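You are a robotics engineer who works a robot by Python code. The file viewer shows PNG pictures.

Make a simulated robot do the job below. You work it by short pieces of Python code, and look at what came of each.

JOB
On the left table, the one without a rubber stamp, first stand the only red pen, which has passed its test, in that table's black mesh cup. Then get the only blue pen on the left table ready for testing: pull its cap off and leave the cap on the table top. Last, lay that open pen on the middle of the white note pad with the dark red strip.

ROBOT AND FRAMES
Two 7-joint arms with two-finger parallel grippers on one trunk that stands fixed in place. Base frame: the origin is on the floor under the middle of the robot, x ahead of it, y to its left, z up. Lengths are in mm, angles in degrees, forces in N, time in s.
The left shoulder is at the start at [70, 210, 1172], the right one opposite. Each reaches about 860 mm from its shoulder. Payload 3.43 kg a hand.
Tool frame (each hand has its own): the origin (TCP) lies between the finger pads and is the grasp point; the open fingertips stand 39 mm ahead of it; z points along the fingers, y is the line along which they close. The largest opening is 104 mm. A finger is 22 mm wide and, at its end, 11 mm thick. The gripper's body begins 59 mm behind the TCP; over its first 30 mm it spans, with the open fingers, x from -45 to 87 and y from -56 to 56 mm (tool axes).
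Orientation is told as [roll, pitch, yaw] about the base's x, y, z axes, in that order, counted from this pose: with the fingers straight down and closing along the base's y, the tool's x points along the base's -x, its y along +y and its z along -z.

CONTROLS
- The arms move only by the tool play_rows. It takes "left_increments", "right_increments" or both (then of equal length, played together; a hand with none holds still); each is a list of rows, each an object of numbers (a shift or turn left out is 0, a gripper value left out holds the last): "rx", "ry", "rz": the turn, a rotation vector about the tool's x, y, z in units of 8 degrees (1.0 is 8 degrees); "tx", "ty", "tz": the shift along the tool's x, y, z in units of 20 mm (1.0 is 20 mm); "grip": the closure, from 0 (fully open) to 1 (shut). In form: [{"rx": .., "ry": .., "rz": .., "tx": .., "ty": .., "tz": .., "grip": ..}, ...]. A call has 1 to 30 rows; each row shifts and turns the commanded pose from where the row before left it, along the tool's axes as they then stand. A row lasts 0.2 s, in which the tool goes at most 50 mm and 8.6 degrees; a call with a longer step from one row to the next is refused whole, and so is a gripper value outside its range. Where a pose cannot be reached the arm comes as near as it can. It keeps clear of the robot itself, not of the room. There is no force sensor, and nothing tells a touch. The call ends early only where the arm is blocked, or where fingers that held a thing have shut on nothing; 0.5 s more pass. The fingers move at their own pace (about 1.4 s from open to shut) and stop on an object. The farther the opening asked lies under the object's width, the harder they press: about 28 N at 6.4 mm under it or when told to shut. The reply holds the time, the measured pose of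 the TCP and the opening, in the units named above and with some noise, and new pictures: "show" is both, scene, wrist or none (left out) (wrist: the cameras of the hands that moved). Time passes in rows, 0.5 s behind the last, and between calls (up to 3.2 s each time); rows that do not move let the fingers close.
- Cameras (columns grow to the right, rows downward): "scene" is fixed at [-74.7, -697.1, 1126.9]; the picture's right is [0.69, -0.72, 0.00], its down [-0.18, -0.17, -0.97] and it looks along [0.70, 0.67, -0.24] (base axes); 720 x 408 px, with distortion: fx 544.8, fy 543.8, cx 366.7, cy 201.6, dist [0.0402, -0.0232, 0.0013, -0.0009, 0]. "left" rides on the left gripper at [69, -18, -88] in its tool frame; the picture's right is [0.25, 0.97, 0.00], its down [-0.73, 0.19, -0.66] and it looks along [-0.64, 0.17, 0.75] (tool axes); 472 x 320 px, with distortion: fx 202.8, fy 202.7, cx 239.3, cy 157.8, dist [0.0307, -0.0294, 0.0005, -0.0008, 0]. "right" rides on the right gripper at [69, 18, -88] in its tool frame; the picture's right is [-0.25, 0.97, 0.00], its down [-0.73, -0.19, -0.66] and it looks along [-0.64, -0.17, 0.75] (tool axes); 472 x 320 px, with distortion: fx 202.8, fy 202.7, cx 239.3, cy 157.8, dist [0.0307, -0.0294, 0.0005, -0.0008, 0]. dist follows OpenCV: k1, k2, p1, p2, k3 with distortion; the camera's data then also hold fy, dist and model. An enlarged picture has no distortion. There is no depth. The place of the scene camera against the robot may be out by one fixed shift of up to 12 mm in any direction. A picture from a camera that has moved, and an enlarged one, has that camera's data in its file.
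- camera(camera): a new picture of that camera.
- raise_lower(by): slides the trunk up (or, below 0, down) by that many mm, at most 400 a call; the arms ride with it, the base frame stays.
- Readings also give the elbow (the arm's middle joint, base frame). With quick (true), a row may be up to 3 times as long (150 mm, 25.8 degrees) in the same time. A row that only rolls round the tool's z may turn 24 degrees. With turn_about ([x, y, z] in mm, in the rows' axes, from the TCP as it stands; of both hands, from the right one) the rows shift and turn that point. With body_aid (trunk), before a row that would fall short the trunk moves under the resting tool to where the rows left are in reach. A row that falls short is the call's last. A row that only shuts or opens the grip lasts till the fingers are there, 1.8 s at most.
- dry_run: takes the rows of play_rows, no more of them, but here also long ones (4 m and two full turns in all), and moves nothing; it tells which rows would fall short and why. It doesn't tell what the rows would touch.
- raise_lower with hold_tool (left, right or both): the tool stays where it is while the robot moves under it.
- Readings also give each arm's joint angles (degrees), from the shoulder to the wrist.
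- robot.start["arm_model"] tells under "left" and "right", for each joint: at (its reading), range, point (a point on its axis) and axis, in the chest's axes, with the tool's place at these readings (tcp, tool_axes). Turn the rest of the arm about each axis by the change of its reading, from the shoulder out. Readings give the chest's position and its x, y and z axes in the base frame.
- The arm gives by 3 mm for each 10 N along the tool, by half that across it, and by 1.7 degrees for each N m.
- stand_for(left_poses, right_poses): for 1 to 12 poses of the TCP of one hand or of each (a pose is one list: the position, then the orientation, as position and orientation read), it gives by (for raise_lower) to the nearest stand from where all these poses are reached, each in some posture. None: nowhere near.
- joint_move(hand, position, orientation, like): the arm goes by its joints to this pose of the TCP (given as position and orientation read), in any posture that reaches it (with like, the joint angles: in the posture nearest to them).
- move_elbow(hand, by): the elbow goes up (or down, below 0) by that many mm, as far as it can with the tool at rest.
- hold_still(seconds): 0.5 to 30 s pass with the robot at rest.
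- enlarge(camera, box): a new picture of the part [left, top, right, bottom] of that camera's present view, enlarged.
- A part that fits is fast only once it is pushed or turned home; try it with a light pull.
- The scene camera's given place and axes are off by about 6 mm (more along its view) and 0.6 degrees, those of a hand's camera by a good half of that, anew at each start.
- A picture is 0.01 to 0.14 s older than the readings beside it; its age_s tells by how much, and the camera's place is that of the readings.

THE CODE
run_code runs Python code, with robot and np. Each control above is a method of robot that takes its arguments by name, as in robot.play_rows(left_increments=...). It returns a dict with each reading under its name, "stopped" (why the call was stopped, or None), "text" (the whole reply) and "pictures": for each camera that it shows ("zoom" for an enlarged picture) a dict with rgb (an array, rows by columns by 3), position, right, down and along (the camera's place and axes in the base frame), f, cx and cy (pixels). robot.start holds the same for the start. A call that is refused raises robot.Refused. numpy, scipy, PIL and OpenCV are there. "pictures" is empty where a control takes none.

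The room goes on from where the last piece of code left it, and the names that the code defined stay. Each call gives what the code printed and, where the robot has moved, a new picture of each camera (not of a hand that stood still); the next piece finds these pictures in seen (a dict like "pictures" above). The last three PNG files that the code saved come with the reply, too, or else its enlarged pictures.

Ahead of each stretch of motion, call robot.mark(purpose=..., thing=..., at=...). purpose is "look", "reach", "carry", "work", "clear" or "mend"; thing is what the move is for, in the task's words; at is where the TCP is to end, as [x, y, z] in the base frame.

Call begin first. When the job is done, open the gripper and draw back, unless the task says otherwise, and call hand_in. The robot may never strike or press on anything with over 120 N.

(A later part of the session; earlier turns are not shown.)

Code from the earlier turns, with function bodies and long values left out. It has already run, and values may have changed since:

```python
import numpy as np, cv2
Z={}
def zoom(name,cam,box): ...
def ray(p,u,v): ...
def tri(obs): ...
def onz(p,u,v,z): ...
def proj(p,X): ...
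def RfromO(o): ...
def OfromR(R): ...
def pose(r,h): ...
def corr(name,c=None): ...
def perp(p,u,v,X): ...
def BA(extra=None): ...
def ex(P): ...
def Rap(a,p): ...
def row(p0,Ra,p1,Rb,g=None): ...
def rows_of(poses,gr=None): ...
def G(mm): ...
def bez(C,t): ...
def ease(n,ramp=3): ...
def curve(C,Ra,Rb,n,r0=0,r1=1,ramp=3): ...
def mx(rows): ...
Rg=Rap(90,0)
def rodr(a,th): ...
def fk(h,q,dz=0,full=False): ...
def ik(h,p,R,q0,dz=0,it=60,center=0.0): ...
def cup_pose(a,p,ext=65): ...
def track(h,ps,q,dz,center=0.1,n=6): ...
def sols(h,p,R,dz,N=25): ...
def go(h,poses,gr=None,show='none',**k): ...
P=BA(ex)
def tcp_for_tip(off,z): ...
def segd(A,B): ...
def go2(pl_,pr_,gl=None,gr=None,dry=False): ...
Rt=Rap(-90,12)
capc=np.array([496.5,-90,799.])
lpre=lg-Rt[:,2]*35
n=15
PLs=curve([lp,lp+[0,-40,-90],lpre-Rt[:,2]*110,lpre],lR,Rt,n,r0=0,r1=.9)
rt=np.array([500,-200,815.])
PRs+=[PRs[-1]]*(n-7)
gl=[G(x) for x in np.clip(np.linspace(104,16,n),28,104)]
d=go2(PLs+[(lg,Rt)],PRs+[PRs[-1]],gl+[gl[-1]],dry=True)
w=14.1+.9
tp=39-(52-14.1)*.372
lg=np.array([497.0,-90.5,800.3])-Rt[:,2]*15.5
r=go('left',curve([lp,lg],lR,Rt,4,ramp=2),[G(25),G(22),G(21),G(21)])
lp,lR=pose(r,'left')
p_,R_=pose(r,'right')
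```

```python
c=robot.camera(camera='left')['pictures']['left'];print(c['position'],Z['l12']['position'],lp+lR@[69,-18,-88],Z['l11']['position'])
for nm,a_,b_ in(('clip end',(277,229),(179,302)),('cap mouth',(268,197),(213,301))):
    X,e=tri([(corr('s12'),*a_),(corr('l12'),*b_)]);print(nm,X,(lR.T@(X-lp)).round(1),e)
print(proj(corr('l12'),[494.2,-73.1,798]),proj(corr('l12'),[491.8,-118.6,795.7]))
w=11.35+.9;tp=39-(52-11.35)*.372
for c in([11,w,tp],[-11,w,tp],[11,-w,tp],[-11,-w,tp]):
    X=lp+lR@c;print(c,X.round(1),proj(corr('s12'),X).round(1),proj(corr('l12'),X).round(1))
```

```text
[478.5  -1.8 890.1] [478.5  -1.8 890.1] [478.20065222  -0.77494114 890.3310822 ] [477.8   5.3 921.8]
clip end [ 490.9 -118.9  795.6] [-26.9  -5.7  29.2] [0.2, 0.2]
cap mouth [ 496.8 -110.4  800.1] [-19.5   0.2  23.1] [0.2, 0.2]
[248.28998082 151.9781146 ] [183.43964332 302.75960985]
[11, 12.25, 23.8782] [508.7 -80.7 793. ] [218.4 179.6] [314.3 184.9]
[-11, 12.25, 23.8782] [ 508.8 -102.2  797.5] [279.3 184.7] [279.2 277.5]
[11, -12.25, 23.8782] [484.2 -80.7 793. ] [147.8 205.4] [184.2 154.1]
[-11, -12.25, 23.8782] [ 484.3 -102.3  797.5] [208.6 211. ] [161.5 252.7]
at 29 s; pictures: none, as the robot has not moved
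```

```python
t1=lp+lR[:,2]*3.0
r=go('left',[(lp,lR),(t1,lR),(t1,lR)],[G(21),1.0])
lp,lR=pose(r,'left');p_,R_=pose(r,'right');print(p_,r['right_opening'])
zoom('s13','scene',[315,240,425,302])
zoom('l13','left',[170,60,310,155])
```

```text
rows 2 max (np.float64(3.0), np.float64(0.0))
{'stopped': None, 'left_position': [497.5, -88.0, 815.2], 'left_orientation': [0.0, -11.9, -90.4], 'left_opening': 12.8, 'left_joint angles': [98.0, -4.9, -125.0, 83.3, -43.1, 11.5, 91.5], 'chest position': [6.2, -1.1, 1172.7]}
[ 498.8 -201.4  814.9] 9.2
s13 (411, 720, 3)
l13 (319, 472, 3)
at 30 s; pictures: scene, left, 082_zoom.png, 083_zoom.png
```

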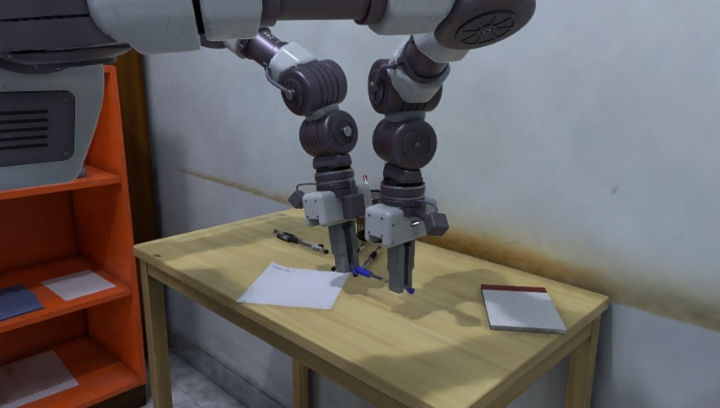

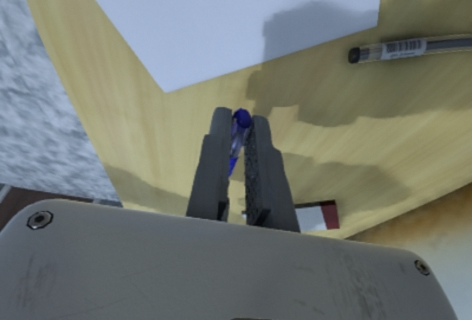

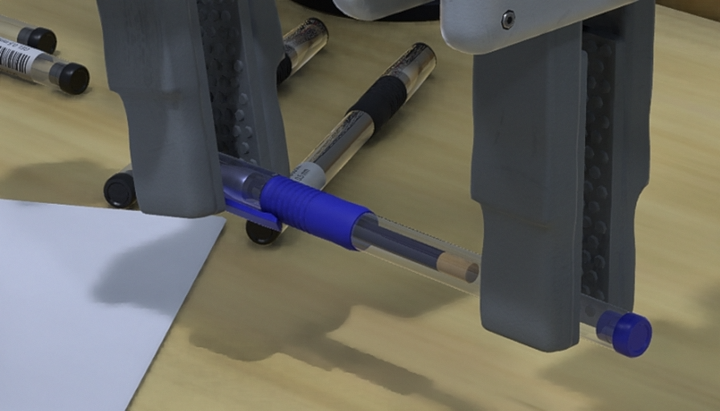

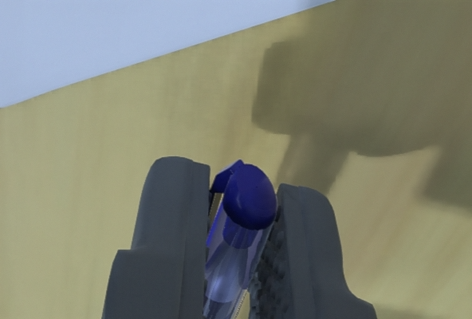

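```python
ax=np.array([-0.018,1,0.022]);ax/=np.linalg.norm(ax)
fr=[0,.05,.13,.25,.45,.7,.9,1]
PLs=[(lp+ax*20*f,lR) for f in fr];PRs=[(p_-ax*40*f,R_) for f in fr]
robot.mark(purpose='work',thing="blue pen's cap",at=PLs[-1][0].round(0).tolist())
r=go2(PLs,PRs)
lp,lR=pose(r,'left');p_,R_=pose(r,'right')
zoom('s14','scene',[305,235,455,320])
zoom('l14','left',[150,80,330,210])
```

```text
7 (np.float64(5.0), np.float64(0.0)) (np.float64(10.0), np.float64(0.0))
time_s: 31.9
left_position: [496.6, -67.2, 814.0]
left_orientation: [-0.1, -11.9, -90.4]
left_opening: 12.8
left_joint angles: [98.3, -1.9, -125.0, 86.5, -43.0, 10.2, 90.8]
left_elbow: [422.7, 173.3, 1203.8]
right_position: [499.2, -241.3, 814.7]
right_orientation: [-0.3, 0.2, 89.7]
right_opening: 9.2
right_joint angles: [97.8, 36.0, -122.1, 100.1, -61.9, 1.0, 63.0]
right_elbow: [371.6, -397.1, 1196.4]
left joints allow a turn about the tool's z of: [270.0, -100.0]
right joints allow a turn about the tool's z of: [110.0, -240.0]
trunk travel left (down, up): [-667.0, 273.0]
chest position: [6.0, -1.2, 1172.7]
chest axes: [[1.0, 0.0, -0.0045], [0.0, 1.0, 0.0014], [0.0045, -0.0014, 1.0]]
s14 (411, 720, 3)
l14 (319, 472, 3)
at 32 s; pictures: scene, right, left, 086_zoom.png, 087_zoom.png
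```

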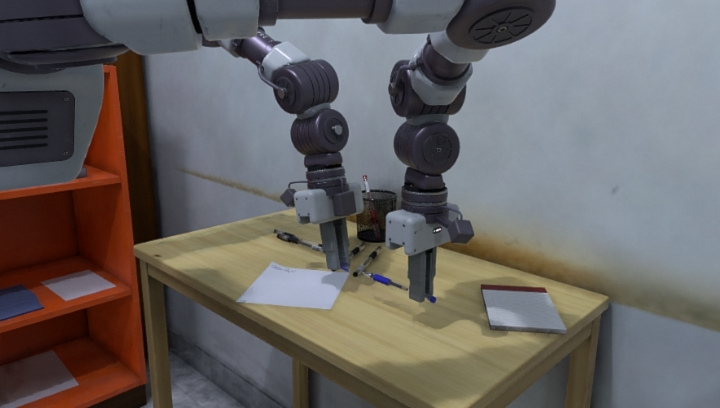

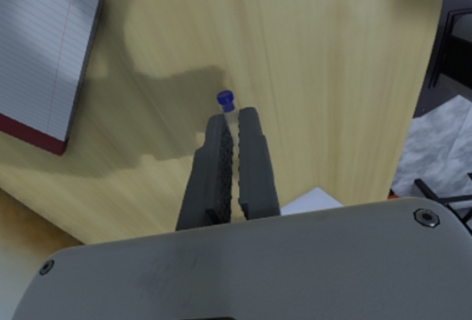

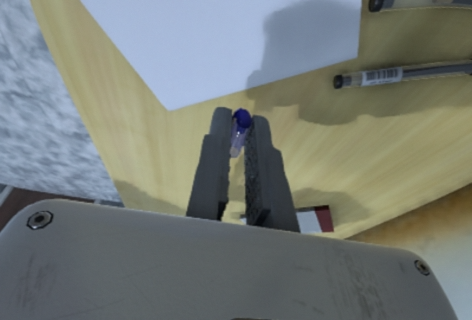

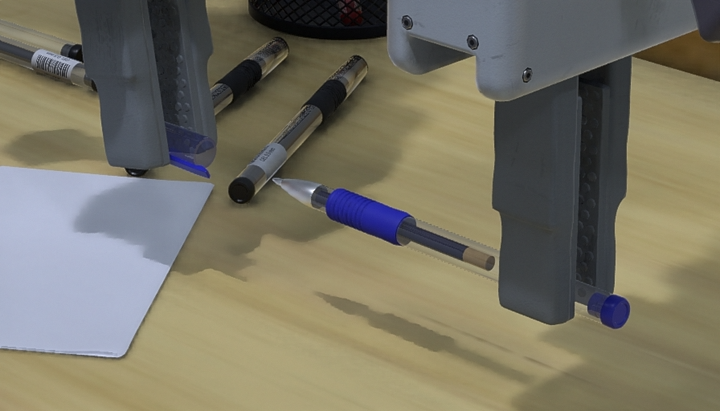

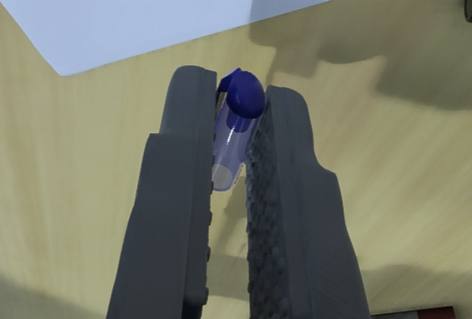

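```python
def onx(p,u,v,x):
    o,d=ray(corr(p),u,v);return o+d*(x-o[0])/d[0]
nib=onx('s14',273,179,497.3);tail=onx('s14',619,313,499.4)
print(nib,tail,R_.T@(nib-p_),R_.T@(tail-p_))
mid=R_.T@((nib+tail)/2-p_)
PADC=np.mean([P['pad%d'%i] for i in(1,2,3,4)],0);Rp=Rap(67,0)
pt=PADC-Rp@mid;pt[2]=781;print(PADC,pt)
Rt2=Rap(-90,8);ct=np.array([515,-113,775.5])
n=9
PRs=curve([p_,pt+[0,0,45],pt+[0,0,18]],R_,Rp,n)
PLs=[(lp,lR)]+curve([lp,ct+[0,0,35],ct],lR,Rt2,n-1)
d=go2(PLs,PRs,dry=True);print(d['text'])
if 'every row' in d['text']:
    robot.mark(purpose='carry',thing="blue pen's cap",at=ct.round(0).tolist())
    r=go2(PLs,PRs)
    lp,lR=pose(r,'left');p_,R_=pose(r,'right')
    zoom('s15','scene',[315,250,425,312])
    zoom('s15p','scene',[460,260,600,345])
```

```text
[ 497.3        -122.8723238   799.58646939] [ 499.4        -263.18992049  796.59108057] [-118.46813912    2.59699158   14.68669276] [21.82522796 -0.21939065 18.1866125 ]
[ 648.78010254 -317.65038     757.49578534] [ 630.99370227 -362.59501574  781.        ]
9 (np.float64(13.0), np.float64(0.7)) (np.float64(29.0), np.float64(3.5))
every row is in reach
9 (np.float64(13.0), np.float64(0.7)) (np.float64(29.0), np.float64(3.5))
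time_s: 35.0
left_position: [515.9, -112.3, 777.1]
left_orientation: [0.1, -8.2, -89.8]
left_opening: 12.8
left_joint angles: [90.1, -12.5, -123.4, 66.0, -50.6, 13.6, 84.3]
left_elbow: [411.3, 105.1, 1158.1]
right_position: [631.1, -361.6, 796.7]
right_orientation: [0.0, -0.3, 67.2]
right_opening: 9.2
right_joint angles: [88.8, 25.2, -126.6, 40.9, -62.4, 26.3, 45.4]
right_elbow: [399.0, -337.8, 1148.8]
left joints allow a turn about the tool's z of: [270.0, -120.0]
right joints allow a turn about the tool's z of: [150.0, -230.0]
trunk travel left (down, up): [-667.0, 273.0]
chest position: [4.9, -1.8, 1170.5]
chest axes: [[1.0, 0.0, -0.005], [0.0, 1.0, 0.0018], [0.005, -0.0018, 1.0]]
s15 (411, 720, 3)
s15p (411, 720, 3)
at 35 s; pictures: scene, right, left, 091_zoom.png, 092_zoom.png
```

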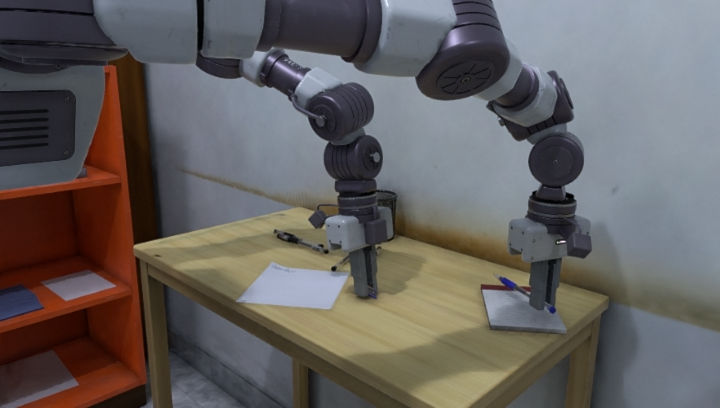

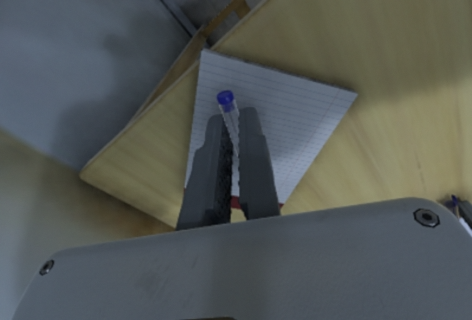

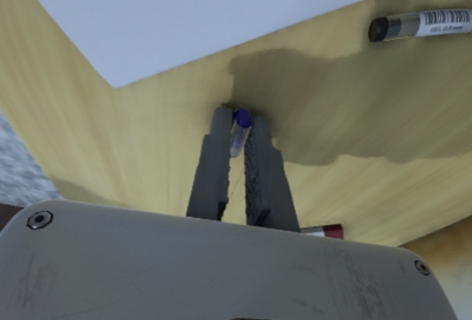

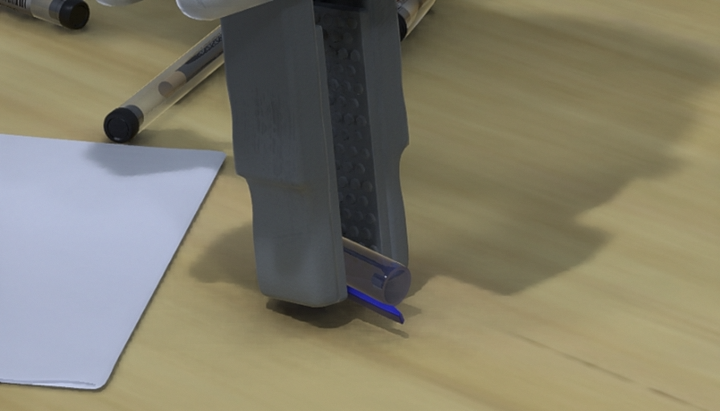

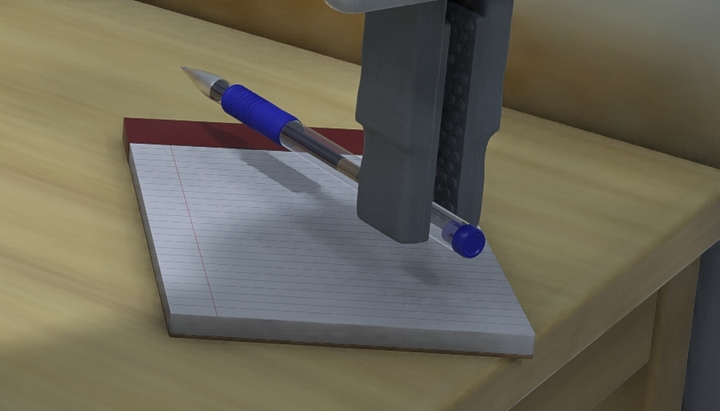

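```python
t1=lp+[0,0,-2.4]
r=go('left',[(lp,lR),(t1,lR)],[1.0])
lp,lR=pose(r,'left')
away=np.array([490,20,910.])
robot.mark(purpose='clear',thing="blue pen's cap",at=away.tolist())
ps=[(lp,lR),(lp,lR)]+curve([lp,lp+[0,0,110],away],lR,lR,9)
r=go('left',ps,[G(20),G(20),G(24)]+[G(34)]*8)
lp,lR=pose(r,'left');p_,R_=pose(r,'right');print(p_)
zoom('s16','scene',[315,250,425,312])
```

```text
rows 1 max (np.float64(2.4), np.float64(0.0))
{'stopped': None, 'left_position': [516.3, -113.5, 773.9], 'left_orientation': [0.1, -8.2, -89.8], 'left_opening': 12.8, 'left_joint angles': [89.1, -12.4, -121.9, 65.1, -52.0, 12.7, 83.0], 'chest position': [6.8, -1.8, 1170.1]}
rows 11 max (np.float64(33.1), np.float64(0.0))
{'stopped': None, 'left_position': [490.7, 20.4, 911.0], 'left_orientation': [-0.1, -8.4, -89.6], 'left_opening': 33.9, 'left_joint angles': [106.1, 13.6, -112.9, 101.1, -59.8, 11.9, 88.8], 'chest position': [5.6, -0.5, 1172.9]}
[ 630.9 -361.6  796.5]
s16 (411, 720, 3)
at 39 s; pictures: scene, left, 096_zoom.png
```

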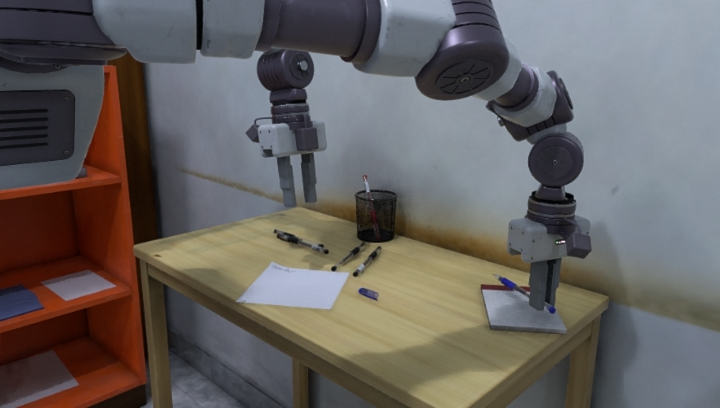

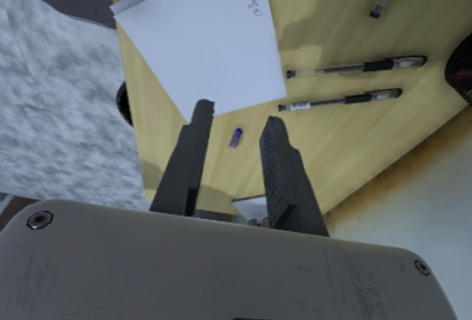

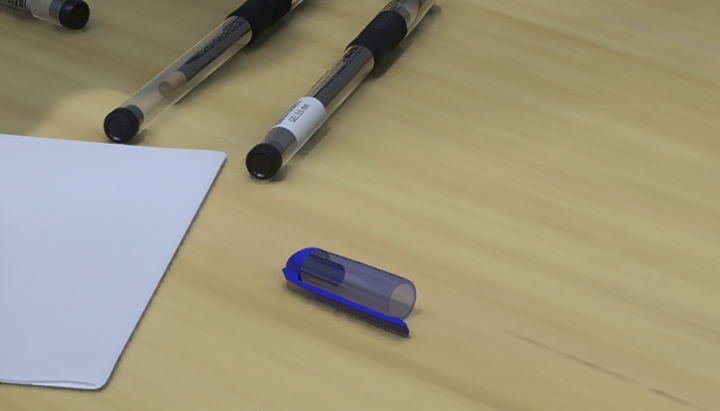

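```python
robot.mark(purpose='carry',thing='open blue pen',at=pt.round(0).tolist())
r=go('right',curve([p_,pt],R_,Rap(67,-0.9),4,ramp=2))
p_,R_=pose(r,'right')
zoom('s17','scene',[470,270,580,335])
zoom('r17','right',[170,45,320,145])
print(p_+R_@mid)
```

```text
rows 4 max (np.float64(5.5), np.float64(0.4))
{'stopped': None, 'right_position': [630.9, -362.5, 782.7], 'right_orientation': [0.1, 0.8, 67.2], 'right_opening': 9.2, 'right_joint angles': [86.5, 23.0, -128.5, 36.5, -61.5, 28.1, 44.6], 'chest position': [5.6, -0.5, 1172.9]}
s17 (411, 720, 3)
r17 (319, 472, 3)
[ 648.41221627 -317.69831074  765.59237635]
at 40 s; pictures: scene, right, 099_zoom.png, 100_zoom.png
```

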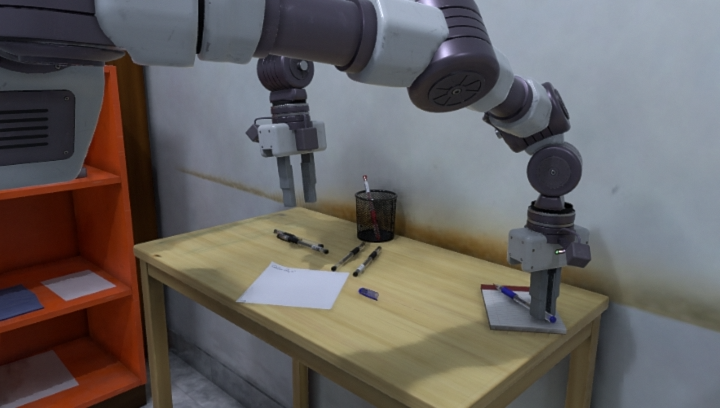

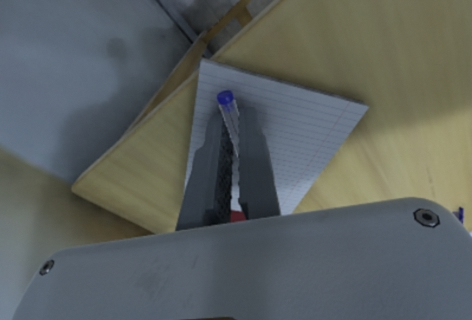

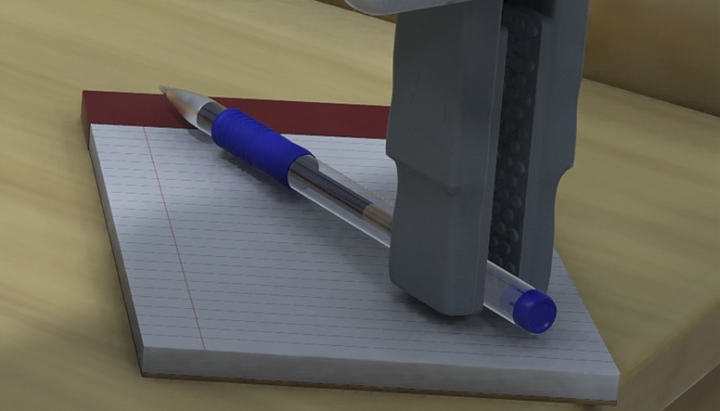

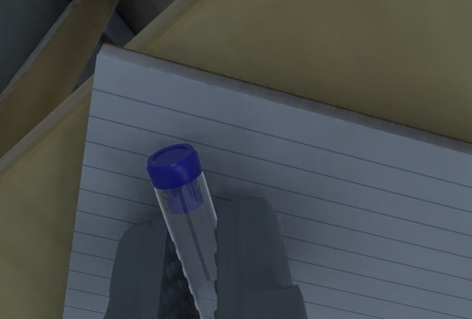

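```python
t1=p_+[0,0,-2.0]
r=go('right',[(p_,R_),(t1,R_),(t1,R_),(t1,R_)],[1.0,1.0,G(15)])
p_,R_=pose(r,'right')
zoom('s18','scene',[470,270,580,335])
zoom('r18','right',[170,45,320,145])
```

```text
rows 3 max (np.float64(2.0), np.float64(0.0))
{'stopped': None, 'right_position': [631.6, -362.8, 781.1], 'right_orientation': [0.2, 0.7, 66.9], 'right_opening': 14.9, 'right_joint angles': [86.1, 22.7, -128.6, 35.7, -61.4, 28.5, 44.8], 'chest position': [5.1, -0.1, 1173.0]}
s18 (411, 720, 3)
r18 (319, 472, 3)
at 41 s; pictures: scene, right, 103_zoom.png, 104_zoom.png
```

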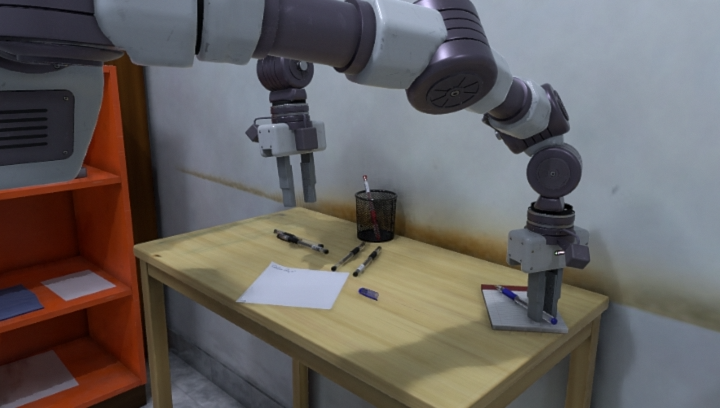

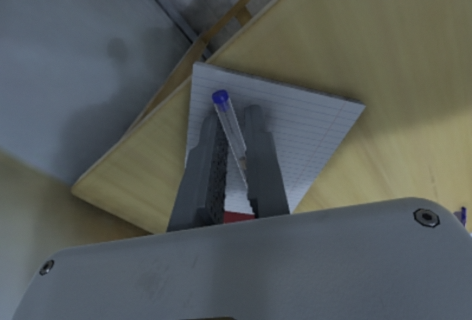

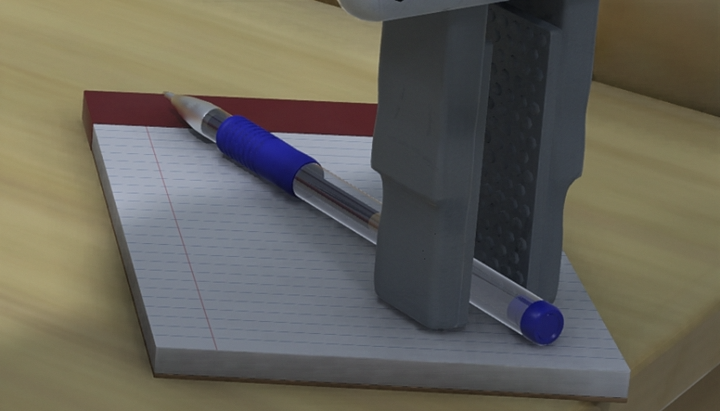

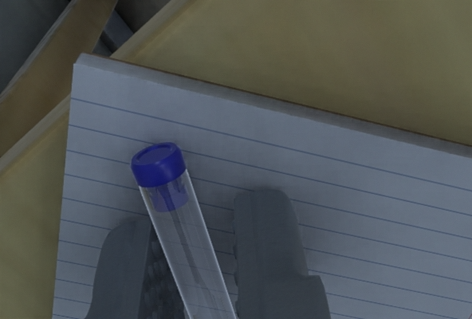

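```python
away=np.array([540,-390,930.])
robot.mark(purpose='clear',thing='open blue pen',at=away.tolist())
a1=p_+[0,0,3];a2=p_+[0,0,9]
ps=[(p_,R_),(a1,R_)]+curve([a2,a2+[0,0,110],away],R_,R_,8,ramp=2.5)
gr=[G(x) for x in(15,22,34,50,66,82,98,104,104,104)]
r=go2([(lp,lR)]*len(ps),ps,[min(g,G(34)) for g in gr],gr)
zoom('s19','scene',[470,270,580,335])
zoom('s19c','scene',[260,165,420,290])
zoom('r19','right',[110,50,290,190])
```

```text
10 (np.float64(0.0), np.float64(0.0)) (np.float64(31.0), np.float64(0.0))
time_s: 43.3
left_position: [490.7, 21.1, 910.1]
left_orientation: [-0.1, -7.9, -89.7]
left_opening: 103.8
left_joint angles: [106.0, 13.2, -113.0, 100.8, -60.1, 12.0, 88.7]
left_elbow: [413.6, 263.5, 1256.0]
right_position: [539.2, -390.2, 929.2]
right_orientation: [-0.1, 1.1, 66.8]
right_opening: 104.0
right_joint angles: [111.8, 46.6, -123.8, 83.2, -74.8, 15.9, 57.5]
right_elbow: [319.3, -452.6, 1252.7]
left joints allow a turn about the tool's z of: [270.0, -90.0]
right joints allow a turn about the tool's z of: [120.0, -230.0]
trunk travel left (down, up): [-667.0, 273.0]
chest position: [5.2, -0.5, 1171.6]
chest axes: [[1.0, 0.0, -0.0046], [0.0, 1.0, 0.0015], [0.0046, -0.0015, 1.0]]
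s19 (411, 720, 3)
s19c (411, 720, 3)
r19 (319, 472, 3)
at 43 s; pictures: scene, right, left, 107_zoom.png, 108_zoom.png, 109_zoom.png
```

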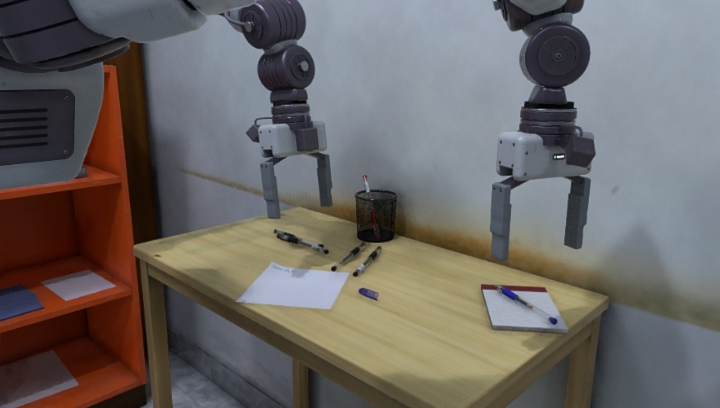

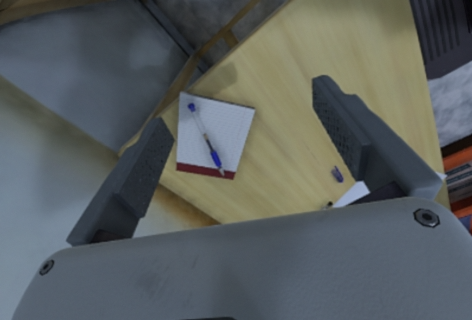

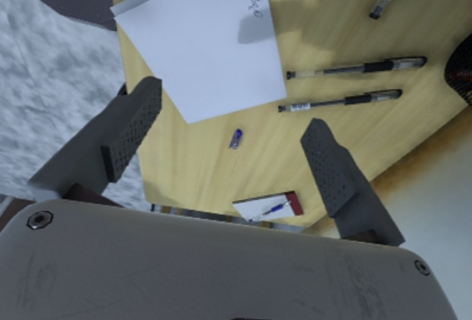

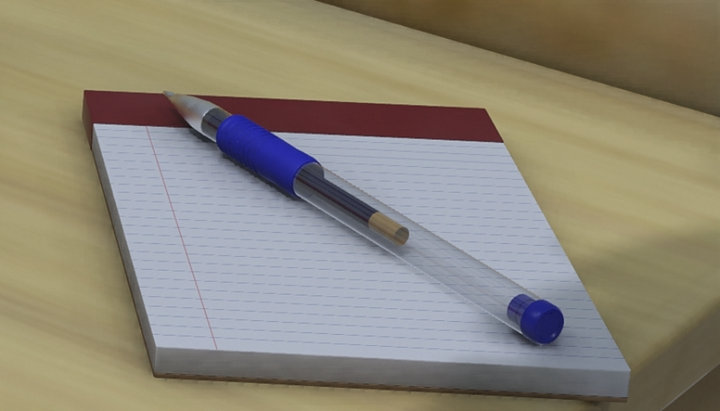

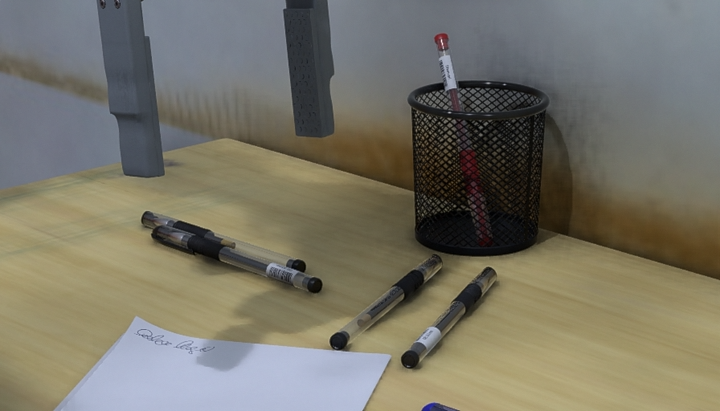

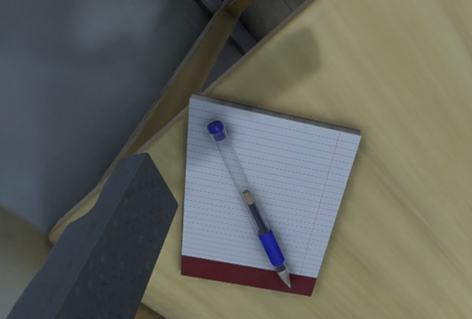

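```python
cs=[tri([(corr('s19'),*a),(corr('r19'),*b)])[0] for a,b in(((156,348),(361,134)),((630,372),(189,99)),((485,109),(181,274)),((85,91),(311,296)))]
nb=tri([(corr('s19'),165,92),(corr('r19'),290,288)])[0];tl=tri([(corr('s19'),546,323),(corr('r19'),215,126)])[0]
print(np.array(cs),np.mean(cs,0),(nb+tl)/2,nb,tl,PADC)
```

```text
[[ 560.5 -323.2  757.3]
 [ 627.9 -404.   756.1]
 [ 741.7 -312.5  757.2]
 [ 676.6 -230.2  757.4]] [ 651.675 -317.475  757.   ] [ 653.  -318.1  762.3] [ 680.4 -251.9  762.5] [ 625.6 -384.3  762.1] [ 648.78010254 -317.65038     757.49578534]
at 43 s; pictures: none, as the robot has not moved
```

Request:
hand_in()

```text
Handed in.
```

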